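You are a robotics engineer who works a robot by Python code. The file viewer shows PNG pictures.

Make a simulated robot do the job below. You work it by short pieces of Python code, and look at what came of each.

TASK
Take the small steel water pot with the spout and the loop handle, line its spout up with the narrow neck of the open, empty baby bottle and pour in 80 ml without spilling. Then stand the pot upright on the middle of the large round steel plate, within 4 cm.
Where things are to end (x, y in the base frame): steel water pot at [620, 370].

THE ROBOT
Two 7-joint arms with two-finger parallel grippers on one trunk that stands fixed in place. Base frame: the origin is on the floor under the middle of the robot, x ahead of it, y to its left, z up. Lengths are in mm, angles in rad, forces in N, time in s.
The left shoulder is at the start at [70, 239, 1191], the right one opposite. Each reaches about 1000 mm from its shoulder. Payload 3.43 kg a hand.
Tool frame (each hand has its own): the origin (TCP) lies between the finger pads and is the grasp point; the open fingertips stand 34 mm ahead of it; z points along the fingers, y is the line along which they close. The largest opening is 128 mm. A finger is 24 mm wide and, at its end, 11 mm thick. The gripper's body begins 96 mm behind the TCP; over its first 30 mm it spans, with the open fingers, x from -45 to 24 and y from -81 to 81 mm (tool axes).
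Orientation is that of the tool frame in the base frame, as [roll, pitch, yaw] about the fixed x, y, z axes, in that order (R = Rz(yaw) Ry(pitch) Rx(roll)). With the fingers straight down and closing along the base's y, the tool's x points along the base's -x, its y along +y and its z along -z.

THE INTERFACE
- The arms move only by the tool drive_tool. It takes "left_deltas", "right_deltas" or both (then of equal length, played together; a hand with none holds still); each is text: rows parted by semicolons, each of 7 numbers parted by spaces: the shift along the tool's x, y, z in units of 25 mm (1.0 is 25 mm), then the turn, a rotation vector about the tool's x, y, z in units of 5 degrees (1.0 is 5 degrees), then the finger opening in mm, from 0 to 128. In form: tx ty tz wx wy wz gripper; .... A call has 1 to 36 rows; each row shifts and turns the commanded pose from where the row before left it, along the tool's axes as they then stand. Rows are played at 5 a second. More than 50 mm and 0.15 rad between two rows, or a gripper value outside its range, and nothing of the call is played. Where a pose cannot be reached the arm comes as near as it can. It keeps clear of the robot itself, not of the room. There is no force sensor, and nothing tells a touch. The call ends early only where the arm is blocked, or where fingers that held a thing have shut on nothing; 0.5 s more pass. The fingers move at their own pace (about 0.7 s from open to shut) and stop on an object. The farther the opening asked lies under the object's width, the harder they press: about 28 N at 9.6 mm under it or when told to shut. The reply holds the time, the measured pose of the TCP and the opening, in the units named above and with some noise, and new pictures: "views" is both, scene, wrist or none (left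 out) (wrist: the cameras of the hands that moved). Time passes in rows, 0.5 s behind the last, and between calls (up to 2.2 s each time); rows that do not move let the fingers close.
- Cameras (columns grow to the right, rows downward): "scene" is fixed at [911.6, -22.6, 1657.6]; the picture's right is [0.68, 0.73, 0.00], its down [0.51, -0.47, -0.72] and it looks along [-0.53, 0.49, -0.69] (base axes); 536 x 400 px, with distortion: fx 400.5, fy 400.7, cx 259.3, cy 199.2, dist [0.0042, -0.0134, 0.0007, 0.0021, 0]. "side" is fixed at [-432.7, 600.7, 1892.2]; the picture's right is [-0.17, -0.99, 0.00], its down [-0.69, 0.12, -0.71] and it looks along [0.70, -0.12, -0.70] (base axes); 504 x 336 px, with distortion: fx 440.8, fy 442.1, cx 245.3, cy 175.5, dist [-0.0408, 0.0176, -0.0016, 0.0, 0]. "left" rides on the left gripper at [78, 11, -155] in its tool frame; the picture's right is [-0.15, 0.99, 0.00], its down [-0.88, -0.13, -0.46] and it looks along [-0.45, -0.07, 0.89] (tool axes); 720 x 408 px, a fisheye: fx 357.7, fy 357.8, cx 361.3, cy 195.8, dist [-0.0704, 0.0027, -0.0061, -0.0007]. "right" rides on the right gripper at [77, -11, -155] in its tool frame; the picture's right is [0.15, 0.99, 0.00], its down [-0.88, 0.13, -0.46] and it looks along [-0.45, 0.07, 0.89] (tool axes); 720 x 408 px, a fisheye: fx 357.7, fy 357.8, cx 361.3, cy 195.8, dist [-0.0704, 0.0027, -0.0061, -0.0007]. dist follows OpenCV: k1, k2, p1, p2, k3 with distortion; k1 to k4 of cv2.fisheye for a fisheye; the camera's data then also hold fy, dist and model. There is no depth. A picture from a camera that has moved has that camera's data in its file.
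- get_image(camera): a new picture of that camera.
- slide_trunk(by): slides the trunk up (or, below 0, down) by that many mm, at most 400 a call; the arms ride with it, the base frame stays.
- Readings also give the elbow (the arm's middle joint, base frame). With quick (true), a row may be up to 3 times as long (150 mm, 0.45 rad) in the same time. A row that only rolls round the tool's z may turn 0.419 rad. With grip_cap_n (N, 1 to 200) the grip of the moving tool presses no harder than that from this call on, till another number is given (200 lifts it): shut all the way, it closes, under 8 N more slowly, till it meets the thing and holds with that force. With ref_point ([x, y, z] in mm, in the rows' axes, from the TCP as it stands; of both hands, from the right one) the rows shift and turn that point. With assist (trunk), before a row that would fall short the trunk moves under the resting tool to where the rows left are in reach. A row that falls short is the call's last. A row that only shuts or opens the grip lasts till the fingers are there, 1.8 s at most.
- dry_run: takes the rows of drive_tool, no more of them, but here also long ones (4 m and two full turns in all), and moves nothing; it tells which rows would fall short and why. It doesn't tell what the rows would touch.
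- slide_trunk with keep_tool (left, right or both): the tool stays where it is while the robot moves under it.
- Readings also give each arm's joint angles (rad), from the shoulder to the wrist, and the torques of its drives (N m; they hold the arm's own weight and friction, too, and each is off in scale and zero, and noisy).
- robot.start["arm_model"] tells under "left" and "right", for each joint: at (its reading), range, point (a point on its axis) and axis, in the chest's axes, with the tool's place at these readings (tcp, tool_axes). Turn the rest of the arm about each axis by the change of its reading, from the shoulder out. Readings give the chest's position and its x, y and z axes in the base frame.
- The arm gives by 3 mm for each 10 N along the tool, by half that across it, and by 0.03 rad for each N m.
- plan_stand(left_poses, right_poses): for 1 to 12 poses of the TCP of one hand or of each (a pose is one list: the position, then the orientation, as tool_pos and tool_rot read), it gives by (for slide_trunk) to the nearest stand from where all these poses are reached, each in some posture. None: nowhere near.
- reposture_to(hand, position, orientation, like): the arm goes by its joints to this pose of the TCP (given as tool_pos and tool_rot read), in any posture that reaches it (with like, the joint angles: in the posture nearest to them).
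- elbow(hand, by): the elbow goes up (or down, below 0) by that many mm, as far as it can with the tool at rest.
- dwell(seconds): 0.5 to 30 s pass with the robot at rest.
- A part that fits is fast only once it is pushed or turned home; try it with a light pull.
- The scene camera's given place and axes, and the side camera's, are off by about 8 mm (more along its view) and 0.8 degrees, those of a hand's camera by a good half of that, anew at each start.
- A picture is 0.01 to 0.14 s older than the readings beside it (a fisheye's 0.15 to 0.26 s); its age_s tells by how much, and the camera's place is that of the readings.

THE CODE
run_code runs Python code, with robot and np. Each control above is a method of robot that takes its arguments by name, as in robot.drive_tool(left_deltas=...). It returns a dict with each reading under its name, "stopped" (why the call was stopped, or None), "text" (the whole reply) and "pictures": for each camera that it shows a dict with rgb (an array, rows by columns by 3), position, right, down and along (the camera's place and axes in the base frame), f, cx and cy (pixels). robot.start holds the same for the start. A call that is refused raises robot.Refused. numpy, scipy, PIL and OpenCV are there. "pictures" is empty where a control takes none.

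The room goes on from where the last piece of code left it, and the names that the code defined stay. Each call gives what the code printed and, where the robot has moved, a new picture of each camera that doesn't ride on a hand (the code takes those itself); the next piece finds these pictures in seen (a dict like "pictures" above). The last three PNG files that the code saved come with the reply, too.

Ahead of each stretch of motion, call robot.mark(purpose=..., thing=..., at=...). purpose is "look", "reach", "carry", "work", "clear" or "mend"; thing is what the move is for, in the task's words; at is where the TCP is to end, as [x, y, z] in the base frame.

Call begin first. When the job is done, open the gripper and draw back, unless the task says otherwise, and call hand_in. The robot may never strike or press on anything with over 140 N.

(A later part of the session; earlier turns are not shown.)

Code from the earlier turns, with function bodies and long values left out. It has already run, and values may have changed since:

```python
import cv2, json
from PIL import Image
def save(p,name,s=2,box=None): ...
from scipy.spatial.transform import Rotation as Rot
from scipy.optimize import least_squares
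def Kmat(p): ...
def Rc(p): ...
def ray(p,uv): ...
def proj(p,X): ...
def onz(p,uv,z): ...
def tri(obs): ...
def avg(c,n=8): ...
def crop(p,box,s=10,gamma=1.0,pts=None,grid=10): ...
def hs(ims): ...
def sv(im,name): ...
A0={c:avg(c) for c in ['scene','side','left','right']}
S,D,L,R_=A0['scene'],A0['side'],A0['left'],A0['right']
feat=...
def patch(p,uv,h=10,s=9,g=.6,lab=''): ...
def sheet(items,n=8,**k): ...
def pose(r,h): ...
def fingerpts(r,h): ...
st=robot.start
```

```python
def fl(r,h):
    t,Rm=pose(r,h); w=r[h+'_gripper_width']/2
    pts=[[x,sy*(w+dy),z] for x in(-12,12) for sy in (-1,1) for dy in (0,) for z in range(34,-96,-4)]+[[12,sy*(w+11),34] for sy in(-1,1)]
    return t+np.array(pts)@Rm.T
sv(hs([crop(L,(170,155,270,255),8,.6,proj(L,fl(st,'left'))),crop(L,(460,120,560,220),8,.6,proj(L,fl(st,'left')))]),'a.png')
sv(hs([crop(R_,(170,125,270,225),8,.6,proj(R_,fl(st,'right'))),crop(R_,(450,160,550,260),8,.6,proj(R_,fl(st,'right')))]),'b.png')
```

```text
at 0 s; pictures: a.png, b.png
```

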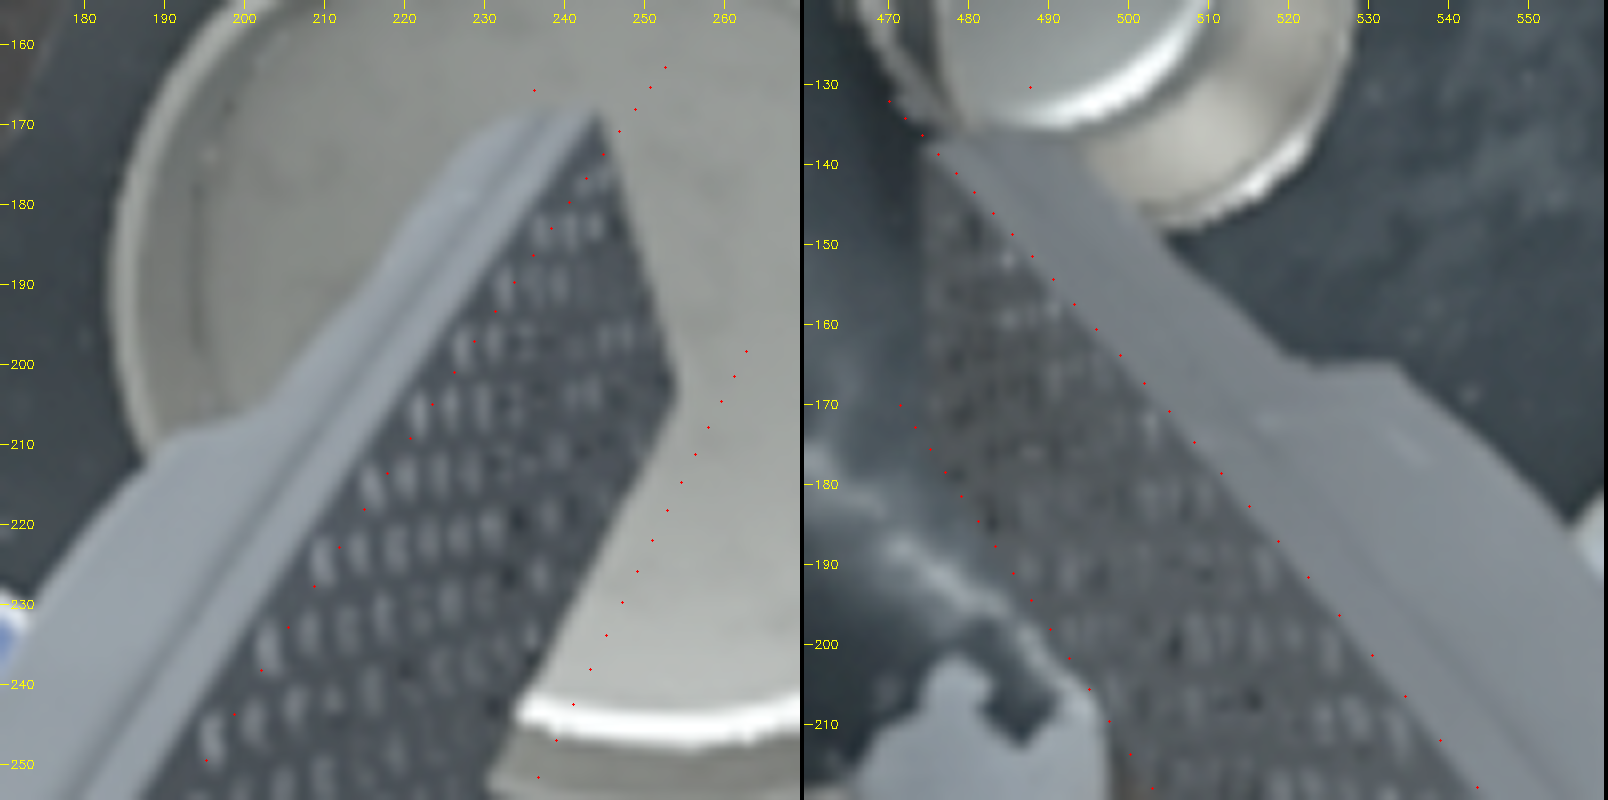

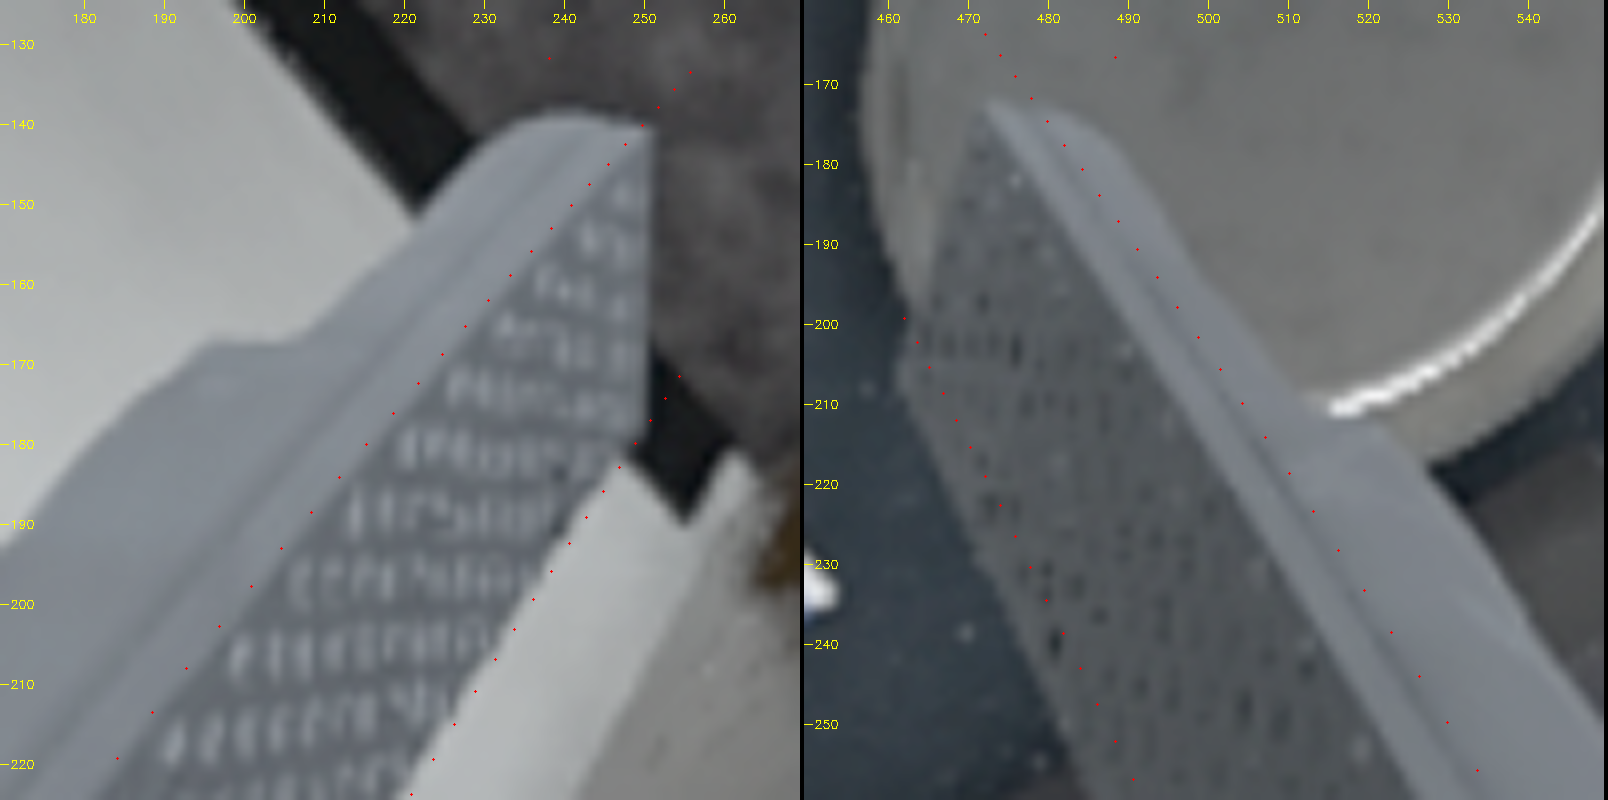

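```python
feat['speck']={'scene':(409.7,152.1),'side':(23.1,249.1),'left':(625.8,64),'right':(709,154.6)}
feat['teat']={'scene':(372.1,151.8),'side':(68.8,250),'left':(582.2,29.2),'right':(706.2,128.7)}
feat['tw1']={'scene':(238.5,389.3),'side':(315.3,162.4),'left':(161.3,221.9),'right':(403.5,158)}
feat['tw2']={'side':(271.2,141),'left':(235.3,273),'right':(454,234)}
feat['tw3']={'side':(298,116),'right':(374.3,278)}
feat['tw4']={'side':(340.3,135),'right':(317.6,211.7)}
feat['bbase']={'scene':(292.6,186.5),'side':(172,269.3),'right':(654.7,55)}
feat['btop']={'scene':(294.5,162),'side':(168,248.5),'right':(681,64)}
feat['hend']={'scene':(370,178.5),'side':(117.5,215),'left':(520,83.5),'right':(684.8,150.8)}
feat['seam']={'scene':(243.8,233),'side':(253,246.5),'left':(248.6,26.6),'right':(578.5,30)}
flat=['speck','seam','tw1','tw2','tw3','tw4','doily']
def corr(p,c):
    q=dict(p); M=Rc(p); M2=M@Rot.from_rotvec(c[3:]).as_matrix()
    q['position']=p['position']+M@c[:3]; q['right'],q['down'],q['along']=M2.T
    return q
def TP(h,v,r=st):
    t,Rm=pose(r,h); return t+Rm@np.array(v,float)
cams=['scene','side','left','right']; names=list(feat)
known=[('side','right',(12,69.5),(352.5,92)),('side','right',(12,-69.5),(400.3,87.3)),('side','left',(12,-69.5),(213.6,133.3)),
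('scene','right',(-12,-69.5),(81.5,295)),('scene','right',(-12,69.5),(170.5,241)),('scene','left',(-12,-69.5),(309,133.3))]
pads=[('left',(12,-64),(244.4,168.3)),('left',(-12,-64),(254.3,204)),('left',(12,64),(474,137.5)),
('right',(12,-64),(251.3,140.3)),('right',(-12,-64),(250,178.5)),('right',(12,64),(471.5,171.8)),('right',(-12,64),(460.8,207))]
X0=np.array([tri([(A0[c],uv) for c,uv in feat[n].items()])[0] for n in names])
def res(v):
    C={c:corr(A0[c],v[6*i:6*i+6]) for i,c in enumerate(cams)}
    zc,zt,zp=v[24:27]; X=v[27:].reshape(-1,3); r=[]
    for n,x in zip(names,X):
        for c,uv in feat[n].items(): r+=list((proj(C[c],x)[0]-uv)/.5)
        if n in flat: r.append((x[2]-zc-(2 if n[:2]=='tw' else 0))/1.5)
    for c,h,xy,uv in known: r+=list((proj(C[c],TP(h,[*xy,zt]))[0]-uv)/1.)
    for h,xy,uv in pads: r+=list((proj(C[h],TP(h,[*xy,zp]))[0]-uv)/1.5)
    r.append((zt-34)/4); r.append((zp-30)/5)
    for i,c in enumerate(cams):
        k=1 if i<2 else .55
        r+=list(v[6*i:6*i+3]/(np.array([5,5,8])*k))+list(v[6*i+3:6*i+6]/(.009*k))
    return np.array(r)
so=least_squares(res,np.r_[np.zeros(24),822,34,28,X0.ravel()],x_scale='jac')
v=so.x;print(so.cost,len(so.fun)-len(v),v[24:27])
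np.set_printoptions(precision=3,suppress=True,linewidth=160)
cov=np.linalg.inv(so.jac.T@so.jac); sd=np.sqrt(np.diag(cov))
CC={c:v[6*i:6*i+6] for i,c in enumerate(cams)}
for c in cams: print(c,CC[c][:3],np.degrees(CC[c][3:]))
for n,x,s in zip(names,v[27:].reshape(-1,3),sd[27:].reshape(-1,3)): print(n,x,s)
print(so.fun.round(1))
C0={c:corr(A0[c],CC[c]) for c in cams}
S,D,L,R_=[C0[c] for c in cams]
print('rim c',tri([(S,(378.6,190.6)),(D,(128,199)),(L,(502.5,120)),(R_,(675,168.5))]))
print('spout',tri([(S,(385,202.8)),(D,(137,186.5)),(R_,(665,184.8))]))
print('plate',onz(S,(300.5,322),v[24]+2))
```

```text
14.32010070151046 74 [823.11284654  32.46209068  28.76948544]
scene [ 0.096 -8.832 -0.341] [ 0.297 -0.217 -0.377]
side [-3.209  0.422  0.034] [-0.404  0.131  0.28 ]
left [ 1.015 -2.139  5.618] [-0.173  0.232 -0.253]
right [ 1.912 -0.991 -1.248] [ 0.371 -0.045 -0.257]
speck [ 428.71  1125.033  823.164] [2.047 3.361 3.175]
seam [326.628 451.527 822.922] [1.278 1.127 2.746]
hole [581.723 552.896 919.452] [1.216 1.055 2.57 ]
teat [369.843 974.88  867.446] [1.741 2.703 3.353]
tw1 [640.381 168.598 824.703] [1.404 1.023 2.896]
tw2 [778.363 298.612 825.24 ] [1.904 1.287 3.011]
tw3 [907.264 162.24  825.294] [3.002 1.501 3.224]
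tw4 [767.634  32.986 824.984] [2.346 1.431 3.203]
doily [315.611 576.213 823.483] [1.533 1.672 2.941]
bbase [283.885 691.998 826.459] [1.663 1.98  3.207]
btop [284.568 690.644 924.626] [1.561 1.88  2.896]
hend [458.905 836.521 888.297] [1.501 1.976 3.139]
[ 0.  -0.   0.4  0.5  0.3  0.   0.   0.3  0.  -0.9  0.8 -0.3 -1.1  0.4 -0.1  0.4 -0.4 -0.1  0.4 -1.   0.1  0.4 -1.  -0.7  0.1 -0.2 -0.5 -0.3 -0.4 -0.5 -0.5
  0.7 -0.3  0.2  0.3 -0.2  0.   0.3  0.6 -0.1 -0.3 -0.1  0.3 -0.1 -0.1 -0.   0.3  0.1 -0.   0.4 -0.1  0.2  0.1  0.6  0.2  0.3  0.2 -0.1  0.3  0.6 -0.1 -0.1
  0.2 -0.5  0.2 -0.  -0.1  0.   0.1 -0.   0.1 -0.2  0.2  0.1  0.2  0.3  0.2  0.2 -0.4 -0.3 -0.2 -0.1  0.4 -0.3 -0.9  0.1  0.1  0.2  0.  -0.7  0.6  0.4 -0.5
  0.1 -0.3  0.   0.3 -0.1 -0.4  0.6  0.5 -0.5 -0.6 -0.2 -0.  -0.1  0.1  0.1 -0.   0.2  0.4 -0.4 -0.2  0.  -1.8 -0.   0.6 -0.4 -0.7 -0.6  0.1  0.  -0.8  0.3
  0.5  0.4 -0.8  1.3 -0.6  0.8 -0.9  0.7 -0.4 -0.3  1.3 -0.2 -0.9]
rim c (array([510.879, 804.072, 894.457]), [array([ 0. , -0.2]), array([0.3, 0.2]), array([0.4, 0.3]), array([-0.1,  0.1])])
spout (array([554.991, 775.043, 898.21 ]), [array([ 1. , -0.6]), array([0.6, 0.3]), array([-0.2, -0.4])])
plate [621.816 371.177 825.113]
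at 0 s; pictures: none, as the robot has not moved
```

```python
ZC=823.1
def circ(c,r,z,n=72):
    a=np.linspace(0,2*np.pi,n,endpoint=False); return np.c_[c[0]+r*np.cos(a),c[1]+r*np.sin(a),np.full(n,z)]
def ortho(p,c,z,half=70,s=5,g=.7):
    u=(np.arange(2*half*s)+.5)/s-half
    X,Y=np.meshgrid(c[0]+u,c[1]-u)
    q=proj(p,np.c_[X.ravel(),Y.ravel(),np.full(X.size,z)]).astype(np.float32)
    im=cv2.remap(p['rgb'],q[:,0].reshape(X.shape),q[:,1].reshape(X.shape),cv2.INTER_CUBIC)
    im=((im/255.)**g*255).astype(np.uint8)
    for k in range(-half//10*10,half,10):
        for j in range(-half//10*10,half,10): cv2.circle(im,((k+half)*s,(j+half)*s),2 if k==0 and j==0 else 1,(255,0,0),-1)
    return im
pc=np.array([510.9,804.1])
sv(np.vstack([hs([ortho(L,pc,894.5),ortho(S,pc,894.5)]),hs([ortho(D,pc,894.5),ortho(R_,pc,894.5)])]),'a.png')
bc=np.array([284.3,691.2])
sv(np.vstack([hs([ortho(q,bc,924.5,40,6) for q in (S,D,R_)]),hs([ortho(q,bc,826,40,6) for q in (S,D,R_)])]),'b.png')
```

```text
at 0 s; pictures: a.png, b.png
```

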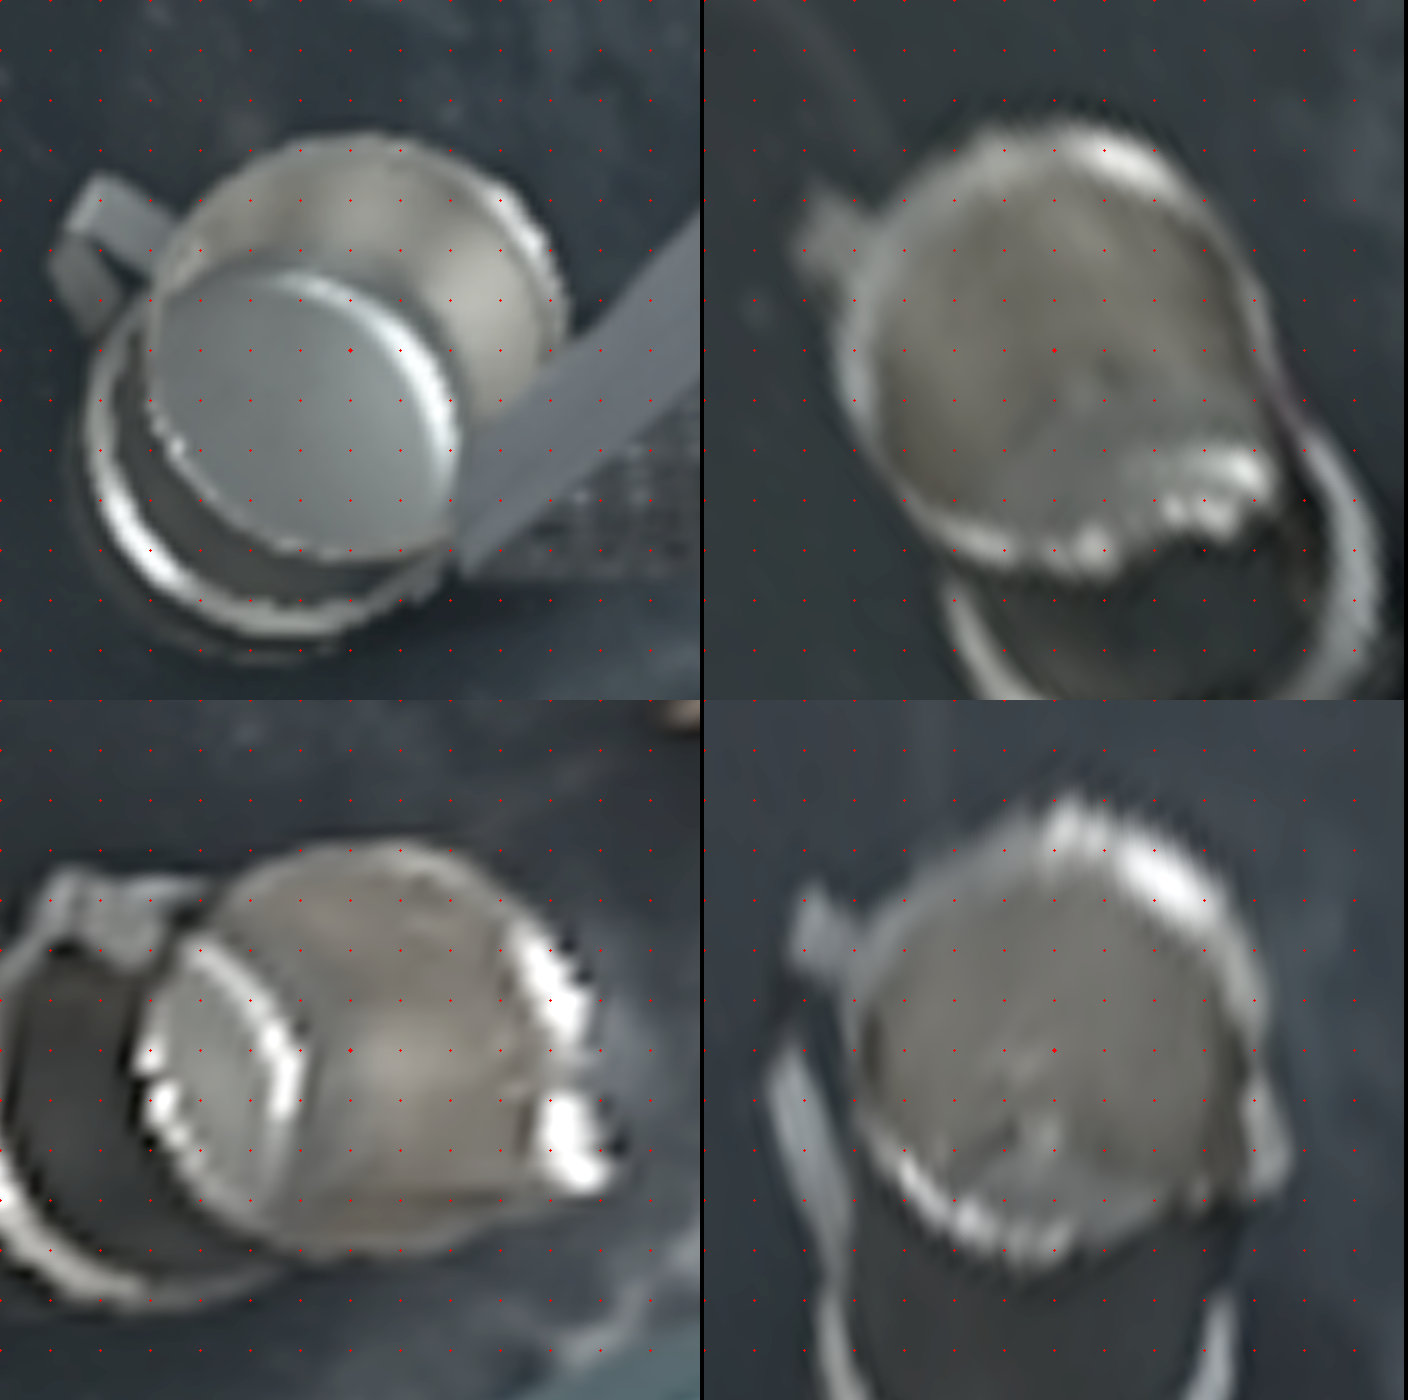

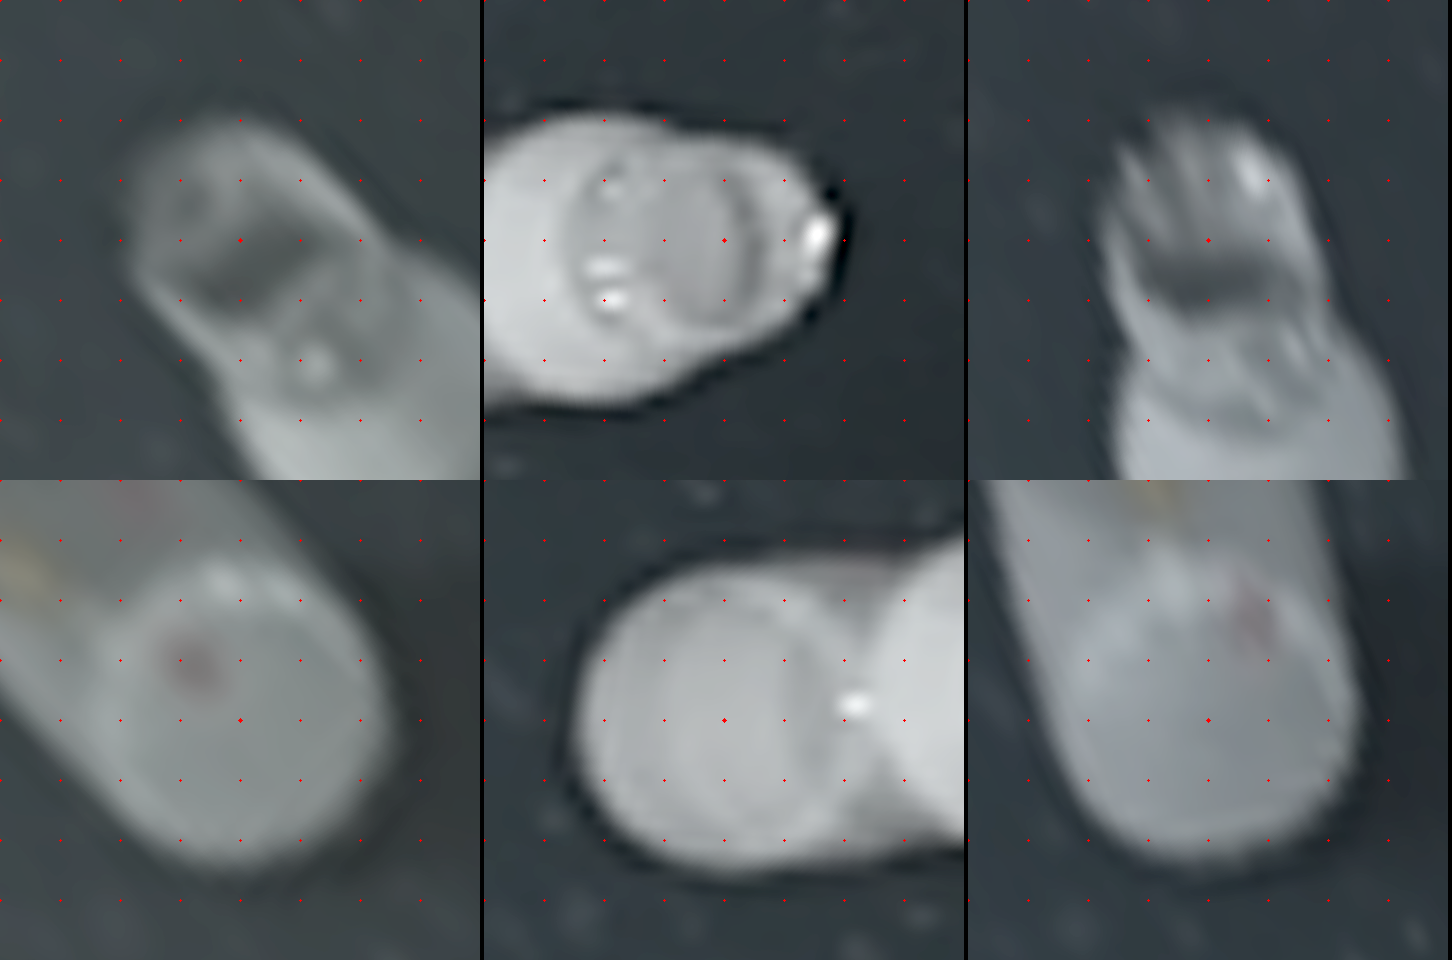

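```python
pc=np.array([511.5,804.3])
def fitcirc(obs,c0,r0,z0,fixc=False):
    def f(v):
        c=c0 if fixc else v[2:4]
        out=[]
        for p,uv in obs:
            q=proj(p,circ(c,v[0],v[1],720))
            for u in uv:
                d=np.linalg.norm(q-u,axis=1); i=d.argmin(); t=q[(i+1)%720]-q[i-1]; t/=np.linalg.norm(t)
                e=np.array(u)-q[i]; out.append(t[0]*e[1]-t[1]*e[0])
        return np.array(out)
    s=least_squares(f,[r0,z0] if fixc else [r0,z0,*c0],diff_step=1e-4)
    return s.x,s.fun.round(1)
print('ring',fitcirc([(L,[(467.5,112),(472.5,97),(480,89.5),(490,86.5),(500,87.5),(469,124)]),(S,[(361,200),(364,206.5),(370,210),(380,211),(387,209),(390,203)]),(D,[(125,218),(132,218),(139,215.5),(144,210),(145,205)]),(R_,[(667,145),(661,150),(657,158),(656,168),(658,176)])],pc,47,845))
print('outer bottom',fitcirc([(L,[(461.5,110),(465,98),(472,88.5),(485,82.5)]),(S,[(378,215.3),(384,214.5),(368,213.2)]),(D,[(133,223),(141,220.5)]),(R_,[(651.8,160),(653,150),(660,141.5)])],pc,47,825,True))
print('inner hl',fitcirc([(L,[(511,113),(508,123),(501,130.5),(490,134),(485,134)]),(D,[(122,206.5),(126,203),(131,202),(136,202)])],pc,35,825,True))
print('rim',fitcirc([(L,[(477,120),(481,107),(490,98),(503,93.3),(516,97.5),(525,108),(528,120),(524,134),(517,142),(506,147)]),(S,[(364,190),(366,184),(375,181),(385,183),(391,187.5),(393,193),(372,198),(366,194.5)]),(D,[(115,200),(118,193.5),(124,190),(141.3,197),(136,206),(128,209),(117,205.5)])],pc,41,894))
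def chroma(p,box,s=10):
    im=p['rgb'].astype(float); d=(im[...,2]-im[...,0])/(im.mean(2)+10)
    g=np.clip(128+d*600,0,255).astype(np.uint8)
    return crop({'rgb':np.dstack([g]*3)},box,s)
sv(hs([chroma(L,(455,75,535,155),7),chroma(S,(355,172,400,217),11),chroma(D,(108,182,153,227),11)]),'a.png')
```

```text
ring (array([ 42.249, 853.912, 510.427, 802.465]), array([-0.4, -0.1,  0.4,  0. ,  0.1,  0.1, -0.4,  0.5,  0.5, -0.1,  0.1, -0.2, -0.1, -0.3, -0. , -0.1,  0.2, -0.1, -0.2,  0.1, -0.3,  0.1]))
outer bottom (array([ 47.981, 837.828]), array([ 0.4, -0. ,  0.1, -0.4, -1.1, -1.1, -0.9,  0.2,  1. , -0.5,  1.3,  0.8]))
inner hl (array([ 38.203, 839.081]), array([-0.6, -0.1,  0.1,  0. ,  0.4,  0. ,  0.6, -0. , -0.1]))
rim (array([ 40.963, 895.703, 511.764, 803.746]), array([-0.1,  0. , -0.4,  0.2, -0.2, -0.1,  0.6,  0.5,  0.2, -0.2,  0.4,  0.2, -0.1, -0.2, -0.5, -0.7,  0.1,  0.8, -0.3,  0.2,  0.1, -0.6,  0. ,  0.2, -0.4]))
at 0 s; pictures: a.png
```

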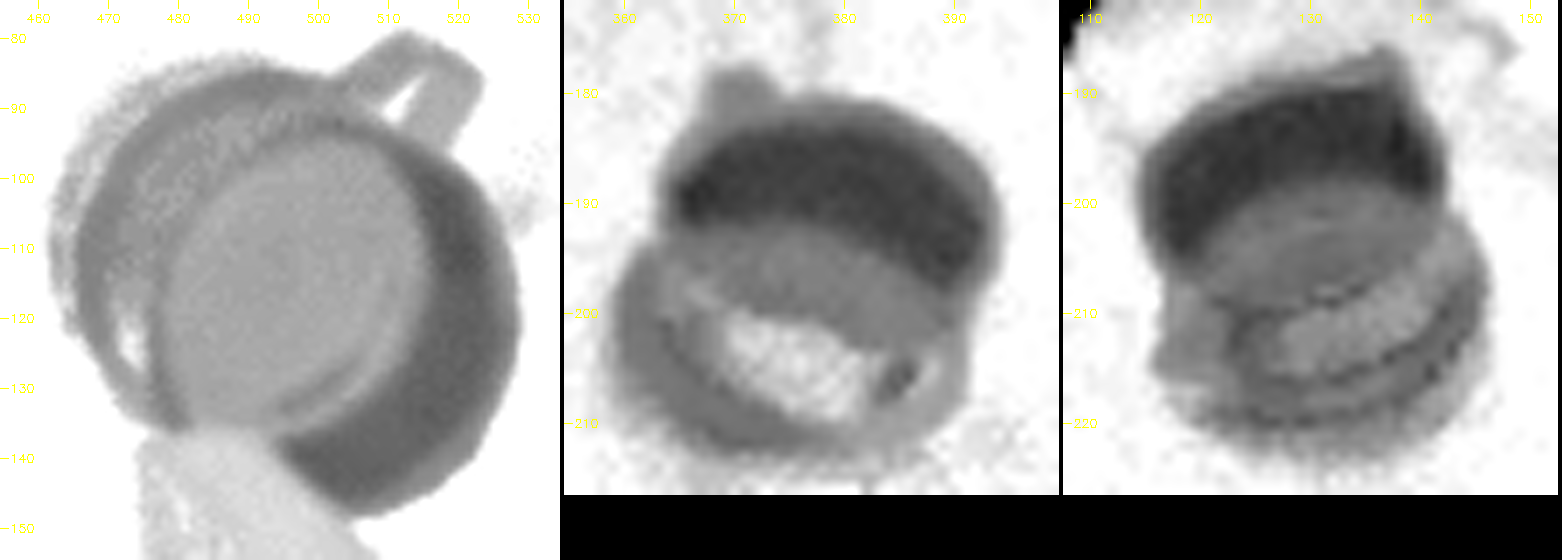

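```python
pc=np.array([511.3,803.6])
print('water',fitcirc([(L,[(510,97),(513.5,104),(515.5,113),(513.5,123),(508,131),(500,136)]),(S,[(368,192.3),(374,191.5),(380,192.7),(385,195.5),(388,198)]),(D,[(120,204),(124,200),(130,198),(135,198),(139,199.3)])],pc,39,855,True))
# wall foot and cabinet
w=np.array([onz(D,(0,252),ZC),onz(D,(100,177),ZC),onz(S,(400,100),ZC),onz(S,(447,210),ZC),onz(L,(610,122),ZC),onz(L,(660,42),ZC)])
print(w)
e=np.array([onz(S,(228,398),ZC),onz(S,(244,233),ZC),onz(S,(265,30),ZC),onz(D,(179,335),ZC)]);print(e)
ud=(e[2]-e[0]);ud/=np.linalg.norm(ud); nd=np.array([ud[1],-ud[0],0]);print(ud,nd,np.degrees(np.arctan2(nd[1],nd[0])),w@nd,e@nd)
# cabinet lower front edge: intersection of planes
def plane(p,a,b):
    n=np.cross(ray(p,a),ray(p,b));n/=np.linalg.norm(n);return n,n@p['position']
n1,d1=plane(D,(0,106),(190,0));n2,d2=plane(S,(398,0),(535,217))
print(n1@ud,n2@ud,np.linalg.solve([[n1@nd,n1[2]],[n2@nd,n2[2]]],[d1,d2]))
print('pot n',np.r_[pc,0]@nd,'bottle n',np.r_[bc,0]@nd)
print('handle lower',tri([(L,(514,80.5)),(R_,(680,146.8))]),tri([(L,(507,87)),(R_,(673,147.7))]))
print('saucepan rim',tri([(S,(427.5,256.5)),(L,(439,251)),(R_,(620,245))]))
print('lid',onz(S,(336,132),ZC+5),onz(D,(46,321),ZC+5),'cap',onz(S,(380.5,144),ZC))
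```

```text
water (array([ 38.093, 856.884]), array([ 0.2, -0.5, -0.1,  0.1,  0.1,  0.1, -0.2, -0.2, -0.3, -0.4,  0. ,  0.1,  0.5,  0.3,  0.2,  0.2]))
[[ 430.281 1192.333  823.1  ]
 [ 698.764  915.975  823.1  ]
 [ 203.788 1406.062  823.1  ]
 [ 660.898  958.597  823.1  ]
 [ 548.11  1079.654  823.1  ]
 [ 366.06  1258.091  823.1  ]]
[[ 638.699  142.878  823.1  ]
 [ 326.837  453.779  823.1  ]
 [-722.043 1506.499  823.1  ]
 [  87.709  686.133  823.1  ]]
[-0.706  0.708  0.   ] [0.708 0.706 0.   ] 44.93945774479937 [1146.791 1141.63  1137.437 1144.933 1150.605 1147.781] [553.028 551.884 553.028 546.742]
-0.007076612992042485 -0.0038608256318074146 [ 822.539 1448.657]
pot n 929.5557889958652 bottle n 689.4782554714347
handle lower (array([457.683, 835.416, 868.655]), [array([0. , 0.1]), array([ 0., -0.])]) (array([470.943, 831.78 , 846.693]), [array([-0.1, -0.5]), array([-0. ,  0.3])])
saucepan rim (array([727.615, 701.012, 888.438]), [array([-0.6, -1. ]), array([1. , 0.3]), array([-1.2,  0.2])])
lid [ 181.792 1024.536  828.1  ] [ 179.741 1024.17   828.1  ] cap [ 332.424 1089.754  823.1  ]
at 0 s; pictures: none, as the robot has not moved
```

```python
def Rtool(yaw,al):
    s=np.array([np.cos(np.radians(yaw)),np.sin(np.radians(yaw)),0]);up=np.array([0,0,1.]);a=np.radians(al)
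    z=np.sin(a)*s-np.cos(a)*up; x=np.cos(a)*s+np.sin(a)*up
    return np.c_[x,np.cross(z,x),z]
def eul(M): return Rot.from_matrix(M).as_euler('xyz')
def rows(cur,poses,grip):
    t,M=cur;out=[]
    g=np.broadcast_to(grip,len(poses))
    mx=[0,0]
    for (t2,M2),gg in zip(poses,g):
        d=M.T@(t2-t);w=Rot.from_matrix(M.T@M2).as_rotvec()
        mx=[max(mx[0],np.linalg.norm(d)),max(mx[1],np.linalg.norm(w))]
        out.append(' '.join('%.5f'%x for x in np.r_[d/25,np.degrees(w)/5])+' %.1f'%gg);t,M=t2,M2
    print('rows',len(out),'max step',np.round(mx,3))
    return '; '.join(out)
def sdir(y): return np.array([np.cos(np.radians(y)),np.sin(np.radians(y)),0])
AL=55
g=np.r_[pc,876]
cand=[np.r_[g,eul(Rtool(-32,AL))],np.r_[g+[0,0,80],eul(Rtool(-32,AL))],np.r_[np.r_[bc,950]-60*sdir(-32),eul(Rtool(-32,AL-35))],np.r_[np.r_[bc,970]-50*sdir(-32),eul(Rtool(-32,AL-60))],np.r_[620,370,878,eul(Rtool(-32,AL))]]
print(robot.plan_stand(left_poses=[c.tolist() for c in cand])['text'])
am=robot.start['arm_model']['left']
def fk(q,r=st):
    T=np.eye(4);pts=[]
    for i in range(7):
        p=np.array(am['point'][i]);a=np.array(am['axis'][i]);a/=np.linalg.norm(a)
        pts.append(T[:3,:3]@p+T[:3,3])
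        M=Rot.from_rotvec(a*(q[i]-am['at'][i])).as_matrix();E=np.eye(4);E[:3,:3]=M;E[:3,3]=p-M@p;T=T@E
    Cc=np.array(r['chest axes']).T;c=np.array(r['chest position'])
    return c+Cc@(T[:3,:3]@np.array(am['tcp'])+T[:3,3]),Cc@T[:3,:3]@np.array(am['tool_axes']).T,c+np.array(pts)@Cc.T
lo,hi=np.array(am['range']).T
def ik(t,M,q0,r=st):
    def f(q):
        a,b,_=fk(q,r);return np.r_[a-t,200*Rot.from_matrix(M.T@b).as_rotvec(),3*(q-q0)]
    s=least_squares(f,np.clip(q0,lo+1e-3,hi-1e-3),bounds=(lo,hi));return s.x,np.linalg.norm(s.fun[:6])
def ease(n,a=.25):
    u=(np.arange(n)+.5)/n; vv=np.minimum(1,np.minimum(u,1-u)/a); vv=np.sin(vv*np.pi/2)**1.5; return np.cumsum(vv)/vv.sum()
def bez(P,u):
    P=[np.array(p,float) for p in P]
    while len(P)>1:P=[a*(1-u)+b*u for a,b in zip(P,P[1:])]
    return P[0]
t0,M0=pose(st,'left')
Mg=Rtool(-32,AL); pre=g-105*Mg[:,2]+[0,0,10]
path=[(bez([t0,t0+[-20,20,-150],pre-60*Mg[:,2]+[0,0,20],pre],u),Rtool(180+148*u,AL*u**1.5)) for u in ease(28,.2)]
q=np.array(st['left_joint angles'])
for t,M in path:
    q,e_=ik(t,M,q);_,_,pts=fk(q);print(t.round(),q.round(2),round(e_,1),'wrist n,z',round(pts[5]@nd),round(pts[5][2]),'elbow',pts[3].round())
for c in cand:
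    q,e_=ik(c[:3],Rot.from_euler('xyz',c[3:]).as_matrix(),q);print(q.round(2),round(e_,1),fk(q)[2][3].round())
rw=rows((t0,M0),path,128)
print(robot.dry_run(left_deltas=rw)['text'])
print(robot.dry_run(left_deltas=rows((t0,M0),path+[(c[:3],Rot.from_euler('xyz',c[3:]).as_matrix()) for c in cand],128))['text'])
```

```text
by: -100.0
[ 440.  608. 1211.] [-0.03  2.04  0.19  1.61  2.05 -1.7   0.13] 0.0 wrist n,z 742 1447 elbow [ 107.  619. 1389.]
[ 440.  609. 1206.] [-0.02  2.03  0.18  1.62  2.04 -1.69  0.16] 0.0 wrist n,z 742 1442 elbow [ 106.  620. 1387.]
[ 438.  611. 1196.] [-0.02  2.02  0.16  1.63  2.03 -1.68  0.21] 0.0 wrist n,z 743 1432 elbow [ 105.  622. 1384.]
[ 436.  616. 1182.] [-0.01  2.01  0.13  1.64  2.02 -1.66  0.29] 0.0 wrist n,z 747 1418 elbow [ 105.  625. 1378.]
[ 434.  622. 1166.] [-0.01  2.    0.09  1.63  2.02 -1.65  0.38] 0.0 wrist n,z 754 1402 elbow [ 105.  628. 1373.]
[ 431.  632. 1149.] [-0.02  1.99  0.06  1.62  2.02 -1.64  0.46] 0.0 wrist n,z 764 1385 elbow [ 106.  630. 1367.]
[ 429.  642. 1133.] [-0.03  1.98  0.03  1.59  2.02 -1.63  0.54] 0.0 wrist n,z 776 1369 elbow [ 108.  632. 1361.]
[ 426.  655. 1118.] [-0.05  1.96  0.    1.55  2.03 -1.62  0.6 ] 0.0 wrist n,z 791 1353 elbow [ 112.  635. 1355.]
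[ 424.  668. 1104.] [-0.08  1.95 -0.01  1.5   2.05 -1.62  0.66] 0.0 wrist n,z 806 1338 elbow [ 116.  637. 1348.]
[ 422.  683. 1091.] [-0.12  1.94 -0.02  1.44  2.07 -1.62  0.71] 0.0 wrist n,z 823 1323 elbow [ 121.  639. 1341.]
[ 420.  698. 1078.] [-0.17  1.93 -0.02  1.36  2.1  -1.62  0.75] 0.0 wrist n,z 840 1308 elbow [ 127.  641. 1333.]
[ 419.  714. 1066.] [-0.22  1.91 -0.01  1.27  2.14 -1.63  0.78] 0.0 wrist n,z 858 1294 elbow [ 134.  643. 1324.]
[ 417.  730. 1054.] [-0.3   1.9   0.01  1.18  2.19 -1.63  0.8 ] 0.0 wrist n,z 875 1280 elbow [ 142.  645. 1315.]
[ 416.  746. 1043.] [-0.39  1.89  0.04  1.07  2.26 -1.64  0.82] 0.0 wrist n,z 890 1266 elbow [ 152.  645. 1306.]
[ 416.  762. 1033.] [-0.5   1.89  0.09  0.96  2.34 -1.66  0.83] 0.0 wrist n,z 904 1252 elbow [ 163.  646. 1295.]
[ 415.  777. 1023.] [-0.63  1.89  0.14  0.83  2.43 -1.68  0.83] 0.0 wrist n,z 916 1237 elbow [ 177.  645. 1283.]
[ 415.  791. 1014.] [-0.8   1.89  0.2   0.68  2.55 -1.71  0.83] 0.1 wrist n,z 925 1223 elbow [ 193.  644. 1267.]
[ 416.  805. 1005.] [-1.    1.9   0.28  0.51  2.7  -1.76  0.83] 0.1 wrist n,z 932 1208 elbow [ 211.  642. 1245.]
[417. 817. 996.] [-1.15  1.9   0.31  0.39  2.86 -1.79  0.85] 3.3 wrist n,z 930 1194 elbow [ 219.  641. 1224.]
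[419. 828. 988.] [-1.15  1.86  0.38  0.41  2.86 -1.74  0.95] 9.4 wrist n,z 921 1182 elbow [ 203.  647. 1218.]
[421. 837. 980.] [-1.15  1.81  0.44  0.44  2.86 -1.68  1.04] 13.4 wrist n,z 912 1167 elbow [ 186.  653. 1212.]
[424. 844. 972.] [-1.15  1.76  0.51  0.48  2.86 -1.62  1.13] 15.3 wrist n,z 901 1152 elbow [ 168.  657. 1205.]
[427. 849. 964.] [-1.15  1.7   0.58  0.53  2.86 -1.54  1.22] 15.2 wrist n,z 890 1136 elbow [ 149.  662. 1197.]
[431. 851. 958.] [-1.15  1.65  0.64  0.6   2.86 -1.46  1.29] 13.5 wrist n,z 879 1119 elbow [ 129.  665. 1190.]
[434. 851. 952.] [-1.15  1.6   0.69  0.66  2.86 -1.38  1.35] 11.5 wrist n,z 869 1105 elbow [ 111.  667. 1183.]
[437. 850. 948.] [ 0.18  1.38 -0.01  0.57  2.27 -1.53  1.52] 0.9 wrist n,z 872 1088 elbow [ 116.  660. 1118.]
[438. 849. 947.] [ 0.07  1.38  0.06  0.61  2.32 -1.48  1.53] 0.1 wrist n,z 868 1083 elbow [ 108.  660. 1116.]
[438. 849. 946.] [ 0.04  1.38  0.08  0.62  2.33 -1.47  1.54] 0.0 wrist n,z 866 1082 elbow [ 105.  661. 1116.]
[ 0.28  1.23 -0.07  0.67  2.17 -1.34  1.59] 0.1 [ 141.  643. 1063.]
[ 0.18  1.35  0.    0.82  2.23 -1.33  1.72] 0.1 [ 119.  657. 1106.]
[ 0.58  2.19 -1.38  1.79  2.53 -0.74  1.72] 0.1 [ -47.  607. 1382.]
[-0.02  2.33 -1.02  1.9   2.33 -0.65  2.1 ] 0.1 [  92.  570. 1466.]
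[ 0.18  1.   -0.23  1.96  1.16 -0.82  3.  ] 0.5 [145. 595. 963.]
rows 28 max step [20.014  0.126]
left hand would fall short: row 20, 21, 22 (row 20: joint 1, 5 at its end (1 is at the shoulder); short by 15.0 mm and 0.122 rad; another posture of the arm reaches the last pose; with assist the robot looks for a place from which the rows are in reach)
rows 33 max step [521.841   1.047]
left hand would fall short: row 20, 21, 22, 23, 24, 25, 26, 27, 28, 29, 30 (row 20: joint 1, 5 at its end (1 is at the shoulder); short by 15.0 mm and 0.122 rad; another posture of the arm reaches the last pose; with assist the robot looks for a place from which the rows are in reach)
at 0 s; pictures: scene, side
```

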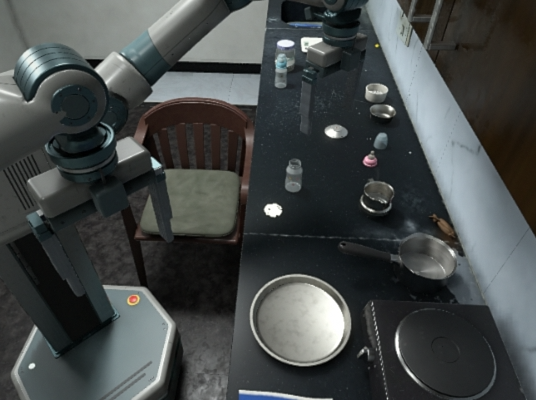

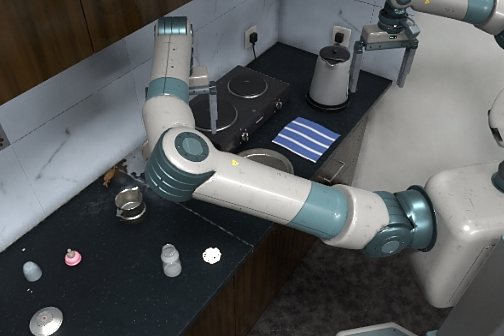

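```python
def approach(AL,yaw=-32,n=26,back=105,zg=876):
    g=np.r_[pc,zg];Mg=Rtool(yaw,AL);pre=g-back*Mg[:,2]
    ax=Mg[:,1]
    out=[]
    for u in ease(n,.2):
        M=Rot.from_rotvec(ax*np.radians(AL*u**1.3)).as_matrix()@Rtool(180+(180+yaw)*u,0)
        out.append((bez([t0,t0+[-15,30,-130],pre-50*Mg[:,2]+[0,-50,20],pre],u),M))
    return out,g,Mg
for AL in (45,50,55):
  path,g,Mg=approach(AL); print(AL,np.abs(path[-1][1]-Mg).max())
  for py,fy in ((-32,-45),(-20,-55)):
    seq=path[1::2]+[(g,Mg),(g+[0,0,40],Mg),(g+[-60,0,110],Mg),(np.r_[np.r_[bc,990]-110*sdir(py)],Rtool(py,AL)),(np.r_[np.r_[bc,950]-60*sdir(py)],Rtool(py,AL-35)),(np.r_[np.r_[bc,970]-50*sdir(py)],Rtool(py,AL-62)),(np.r_[np.r_[bc,1020]-80*sdir(py)],Rtool(py,AL)),(np.array([560,420,1000.]),Rtool(fy,AL)),(np.array([620,370,878.]),Rtool(fy,AL))]
    print(py,fy,robot.dry_run(left_deltas=rows((t0,M0),seq,128))['text'])
    if AL==50:
        q=np.array(st['left_joint angles'])
        for t,M in seq:
            q,e_=ik(t,M,q);_,_,pts=fk(q);print(t.round(),q.round(2),round(e_,1),'wrist n,z',round(pts[5]@nd),round(pts[5][2]),'elbow',pts[3].round())
```

```text
45 1.1102230246251565e-16
rows 22 max step [465.578   1.082]
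-32 -45 every row is in reach
rows 22 max step [461.143   1.082]
-20 -55 every row is in reach
50 1.1102230246251565e-16
rows 22 max step [465.578   1.082]
-32 -45 every row is in reach
[ 440.  610. 1206.] [-0.02  2.03  0.18  1.62  2.04 -1.69  0.16] 0.0 wrist n,z 742 1442 elbow [ 105.  621. 1386.]
[ 437.  618. 1181.] [ 0.04  1.98  0.11  1.65  2.01 -1.65  0.32] 0.0 wrist n,z 744 1417 elbow [  96.  631. 1368.]
[ 433.  636. 1149.] [ 0.16  1.91 -0.03  1.66  1.96 -1.59  0.53] 0.0 wrist n,z 751 1384 elbow [  80.  643. 1339.]
[ 429.  658. 1117.] [ 0.3   1.89 -0.24  1.65  1.96 -1.49  0.69] 0.0 wrist n,z 761 1350 elbow [  62.  648. 1323.]
[ 427.  684. 1088.] [ 0.4   1.9  -0.44  1.61  2.01 -1.36  0.81] 0.0 wrist n,z 773 1318 elbow [  49.  649. 1318.]
[ 425.  713. 1061.] [ 0.46  1.9  -0.6   1.54  2.09 -1.25  0.91] 0.0 wrist n,z 788 1286 elbow [  41.  651. 1312.]
[ 424.  742. 1036.] [ 0.49  1.88 -0.72  1.45  2.2  -1.17  0.99] 0.0 wrist n,z 803 1254 elbow [  40.  654. 1300.]
[ 424.  770. 1014.] [ 0.52  1.84 -0.82  1.33  2.33 -1.12  1.06] 0.0 wrist n,z 819 1222 elbow [  45.  658. 1283.]
[426. 797. 993.] [ 0.53  1.79 -0.88  1.19  2.46 -1.12  1.13] 0.0 wrist n,z 835 1190 elbow [  54.  663. 1260.]
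[430. 819. 974.] [ 0.53  1.71 -0.92  1.03  2.59 -1.16  1.21] 0.0 wrist n,z 849 1157 elbow [  69.  667. 1233.]
[436. 836. 957.] [ 0.53  1.63 -0.92  0.86  2.69 -1.24  1.33] 0.0 wrist n,z 862 1124 elbow [  88.  668. 1201.]
[442. 845. 946.] [ 0.54  1.56 -0.91  0.73  2.73 -1.3   1.43] 0.0 wrist n,z 869 1101 elbow [ 103.  667. 1176.]
[443. 846. 943.] [ 0.55  1.54 -0.91  0.69  2.74 -1.32  1.46] 0.0 wrist n,z 870 1095 elbow [ 108.  667. 1169.]
[511. 804. 876.] [ 0.61  1.4  -0.92  0.73  2.63 -1.17  1.5 ] 0.0 wrist n,z 889 1028 elbow [ 142.  657. 1124.]
[511. 804. 916.] [ 0.65  1.46 -0.91  0.8   2.6  -1.18  1.57] 0.0 wrist n,z 889 1068 elbow [ 130.  662. 1146.]
[451. 804. 986.] [ 0.65  1.7  -1.06  1.02  2.8  -1.14  1.55] 0.1 wrist n,z 846 1138 elbow [  67.  668. 1223.]
[191. 749. 990.] [ 1.15  2.22 -1.73  1.49  2.86 -1.15  1.31] 0.1 wrist n,z 624 1142 elbow [-147.  599. 1282.]
[233. 723. 950.] [ 0.52  2.19 -1.32  1.81  2.41 -0.74  1.84] 0.1 wrist n,z 662 1178 elbow [ -34.  606. 1391.]
[242. 718. 970.] [-0.1   2.34 -0.94  1.91  2.19 -0.7   2.27] 0.1 wrist n,z 689 1201 elbow [ 118.  566. 1467.]
[ 216.  734. 1020.] [ 1.13  2.24 -1.63  1.57  2.83 -1.11  1.42] 0.1 wrist n,z 630 1172 elbow [-148.  595. 1294.]
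[ 560.  420. 1000.] [ 1.35  1.54 -1.46  1.99  1.93 -0.67  2.6 ] 0.3 wrist n,z 693 1152 elbow [ 117.  666. 1185.]
[620. 370. 878.] [ 1.2   1.3  -1.56  1.84  1.78 -0.43  2.63] 0.0 wrist n,z 700 1030 elbow [ 207.  643. 1139.]
rows 22 max step [461.143   1.082]
-20 -55 every row is in reach
[ 440.  610. 1206.] [-0.02  2.03  0.18  1.62  2.04 -1.69  0.16] 0.0 wrist n,z 742 1442 elbow [ 105.  621. 1386.]
[ 437.  618. 1181.] [ 0.04  1.98  0.11  1.65  2.01 -1.65  0.32] 0.0 wrist n,z 744 1417 elbow [  96.  631. 1368.]
[ 433.  636. 1149.] [ 0.16  1.91 -0.03  1.66  1.96 -1.59  0.53] 0.0 wrist n,z 751 1384 elbow [  80.  643. 1339.]
[ 429.  658. 1117.] [ 0.3   1.89 -0.24  1.65  1.96 -1.49  0.69] 0.0 wrist n,z 761 1350 elbow [  62.  648. 1323.]
[ 427.  684. 1088.] [ 0.4   1.9  -0.44  1.61  2.01 -1.36  0.81] 0.0 wrist n,z 773 1318 elbow [  49.  649. 1318.]
[ 425.  713. 1061.] [ 0.46  1.9  -0.6   1.54  2.09 -1.25  0.91] 0.0 wrist n,z 788 1286 elbow [  41.  651. 1312.]
[ 424.  742. 1036.] [ 0.49  1.88 -0.72  1.45  2.2  -1.17  0.99] 0.0 wrist n,z 803 1254 elbow [  40.  654. 1300.]
[ 424.  770. 1014.] [ 0.52  1.84 -0.82  1.33  2.33 -1.12  1.06] 0.0 wrist n,z 819 1222 elbow [  45.  658. 1283.]
[426. 797. 993.] [ 0.53  1.79 -0.88  1.19  2.46 -1.12  1.13] 0.0 wrist n,z 835 1190 elbow [  54.  663. 1260.]
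[430. 819. 974.] [ 0.53  1.71 -0.92  1.03  2.59 -1.16  1.21] 0.0 wrist n,z 849 1157 elbow [  69.  667. 1233.]
[436. 836. 957.] [ 0.53  1.63 -0.92  0.86  2.69 -1.24  1.33] 0.0 wrist n,z 862 1124 elbow [  88.  668. 1201.]
[442. 845. 946.] [ 0.54  1.56 -0.91  0.73  2.73 -1.3   1.43] 0.0 wrist n,z 869 1101 elbow [ 103.  667. 1176.]
[443. 846. 943.] [ 0.55  1.54 -0.91  0.69  2.74 -1.32  1.46] 0.0 wrist n,z 870 1095 elbow [ 108.  667. 1169.]
[511. 804. 876.] [ 0.61  1.4  -0.92  0.73  2.63 -1.17  1.5 ] 0.0 wrist n,z 889 1028 elbow [ 142.  657. 1124.]
[511. 804. 916.] [ 0.65  1.46 -0.91  0.8   2.6  -1.18  1.57] 0.0 wrist n,z 889 1068 elbow [ 130.  662. 1146.]
[451. 804. 986.] [ 0.65  1.7  -1.06  1.02  2.8  -1.14  1.55] 0.1 wrist n,z 846 1138 elbow [  67.  668. 1223.]
[181. 729. 990.] [ 1.17  2.35 -1.76  1.71  2.86 -0.9   1.44] 0.1 wrist n,z 566 1142 elbow [-189.  566. 1296.]
[228. 712. 950.] [ 0.34  2.26 -1.32  1.9   2.6  -0.55  1.89] 0.1 wrist n,z 638 1178 elbow [  -6.  590. 1429.]
[237. 708. 970.] [-0.29  2.44 -0.98  1.91  2.54 -0.59  2.19] 0.1 wrist n,z 689 1201 elbow [ 176.  538. 1482.]
[ 209.  719. 1020.] [ 1.11  2.35 -1.66  1.76  2.86 -0.87  1.52] 0.1 wrist n,z 579 1172 elbow [-180.  566. 1315.]
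[ 560.  420. 1000.] [ 1.4   1.5  -1.5   1.88  2.15 -0.8   2.28] 0.1 wrist n,z 724 1152 elbow [ 134.  664. 1184.]
[620. 370. 878.] [ 1.22  1.27 -1.57  1.73  2.12 -0.56  2.19] 0.0 wrist n,z 731 1030 elbow [ 219.  638. 1138.]
55 1.1102230246251565e-16
rows 22 max step [465.578   1.082]
-32 -45 every row is in reach
rows 22 max step [461.143   1.082]
-20 -55 every row is in reach
at 0 s; pictures: scene, side
```

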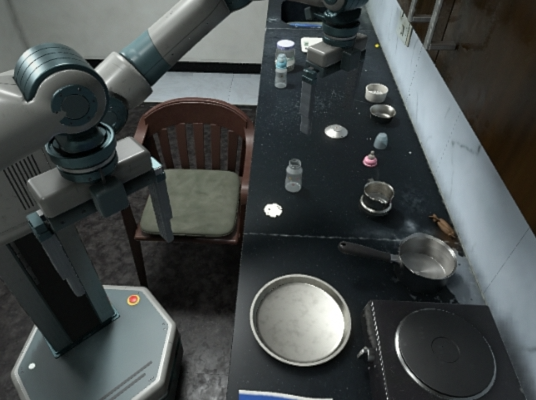

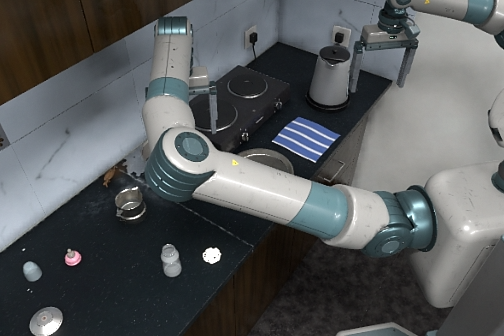

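```python
AL=50
path,g,Mg=approach(AL,n=24,back=95,zg=872)
rw=rows((t0,M0),path,128)
d=robot.dry_run(left_deltas=rw)['text'];print(d)
assert 'every row' in d
robot.mark(purpose='reach',thing='steel water pot',at=g.tolist())
r1=robot.drive_tool(left_deltas=rw);print(r1['text'])
cmd=path[-1]
A1={c:avg(c) for c in cams}
L1=corr(A1['left'],CC['left'])
sv(crop(L1,(0,0,720,408),2,.7,grid=20),'a.png')
q=proj(L1,np.r_[pc,860])[0].astype(int)
sv(crop(L1,(q[0]-100,max(0,q[1]-120),q[0]+100,q[1]+100),5,.7,proj(L1,np.vstack([circ(pc,41,895.7),circ(pc,38,857)]))),'b.png')
print(pose(r1,'left')[0]-cmd[0],Rot.from_matrix(cmd[1].T@pose(r1,'left')[1]).as_rotvec())
```

```text
rows 24 max step [21.615  0.142]
every row is in reach
clock: 6.2
left_tool_pos: [448.9, 838.8, 935.3]
left_tool_rot: [-3.135, -0.872, -0.566]
left_gripper_width: 128.0
left_joint angles: [0.613, 1.569, -1.03, 0.768, 2.796, -1.26, 1.442]
left_joint torques: [7.83, 21.51, 5.4, -3.85, 0.9, -0.22, 0.51]
left_elbow: [101.1, 666.4, 1180.1]
right_tool_pos: [517.5, 77.2, 1239.6]
right_tool_rot: [-3.14, -0.002, -3.141]
right_gripper_width: 127.7
right_joint angles: [2.037, 0.094, -1.412, 1.475, -1.119, 1.796, -1.67]
right_joint torques: [23.49, 4.23, 6.86, -4.3, 0.36, 0.27, 0.07]
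right_elbow: [451.3, -247.5, 1389.8]
left joints allow a turn about the tool's z of: [4.363, -1.571]
trunk travel left (down, up): [-671.0, 269.0]
chest position: [3.9, 3.4, 1190.6]
chest axes: [[1.0, 0.0, -0.0029], [0.0, 1.0, -0.0029], [0.0029, 0.0029, 1.0]]
[-0.684 -3.364  2.235] [ 0.001 -0.001  0.005]
at 6 s; pictures: scene, side, a.png, b.png
```

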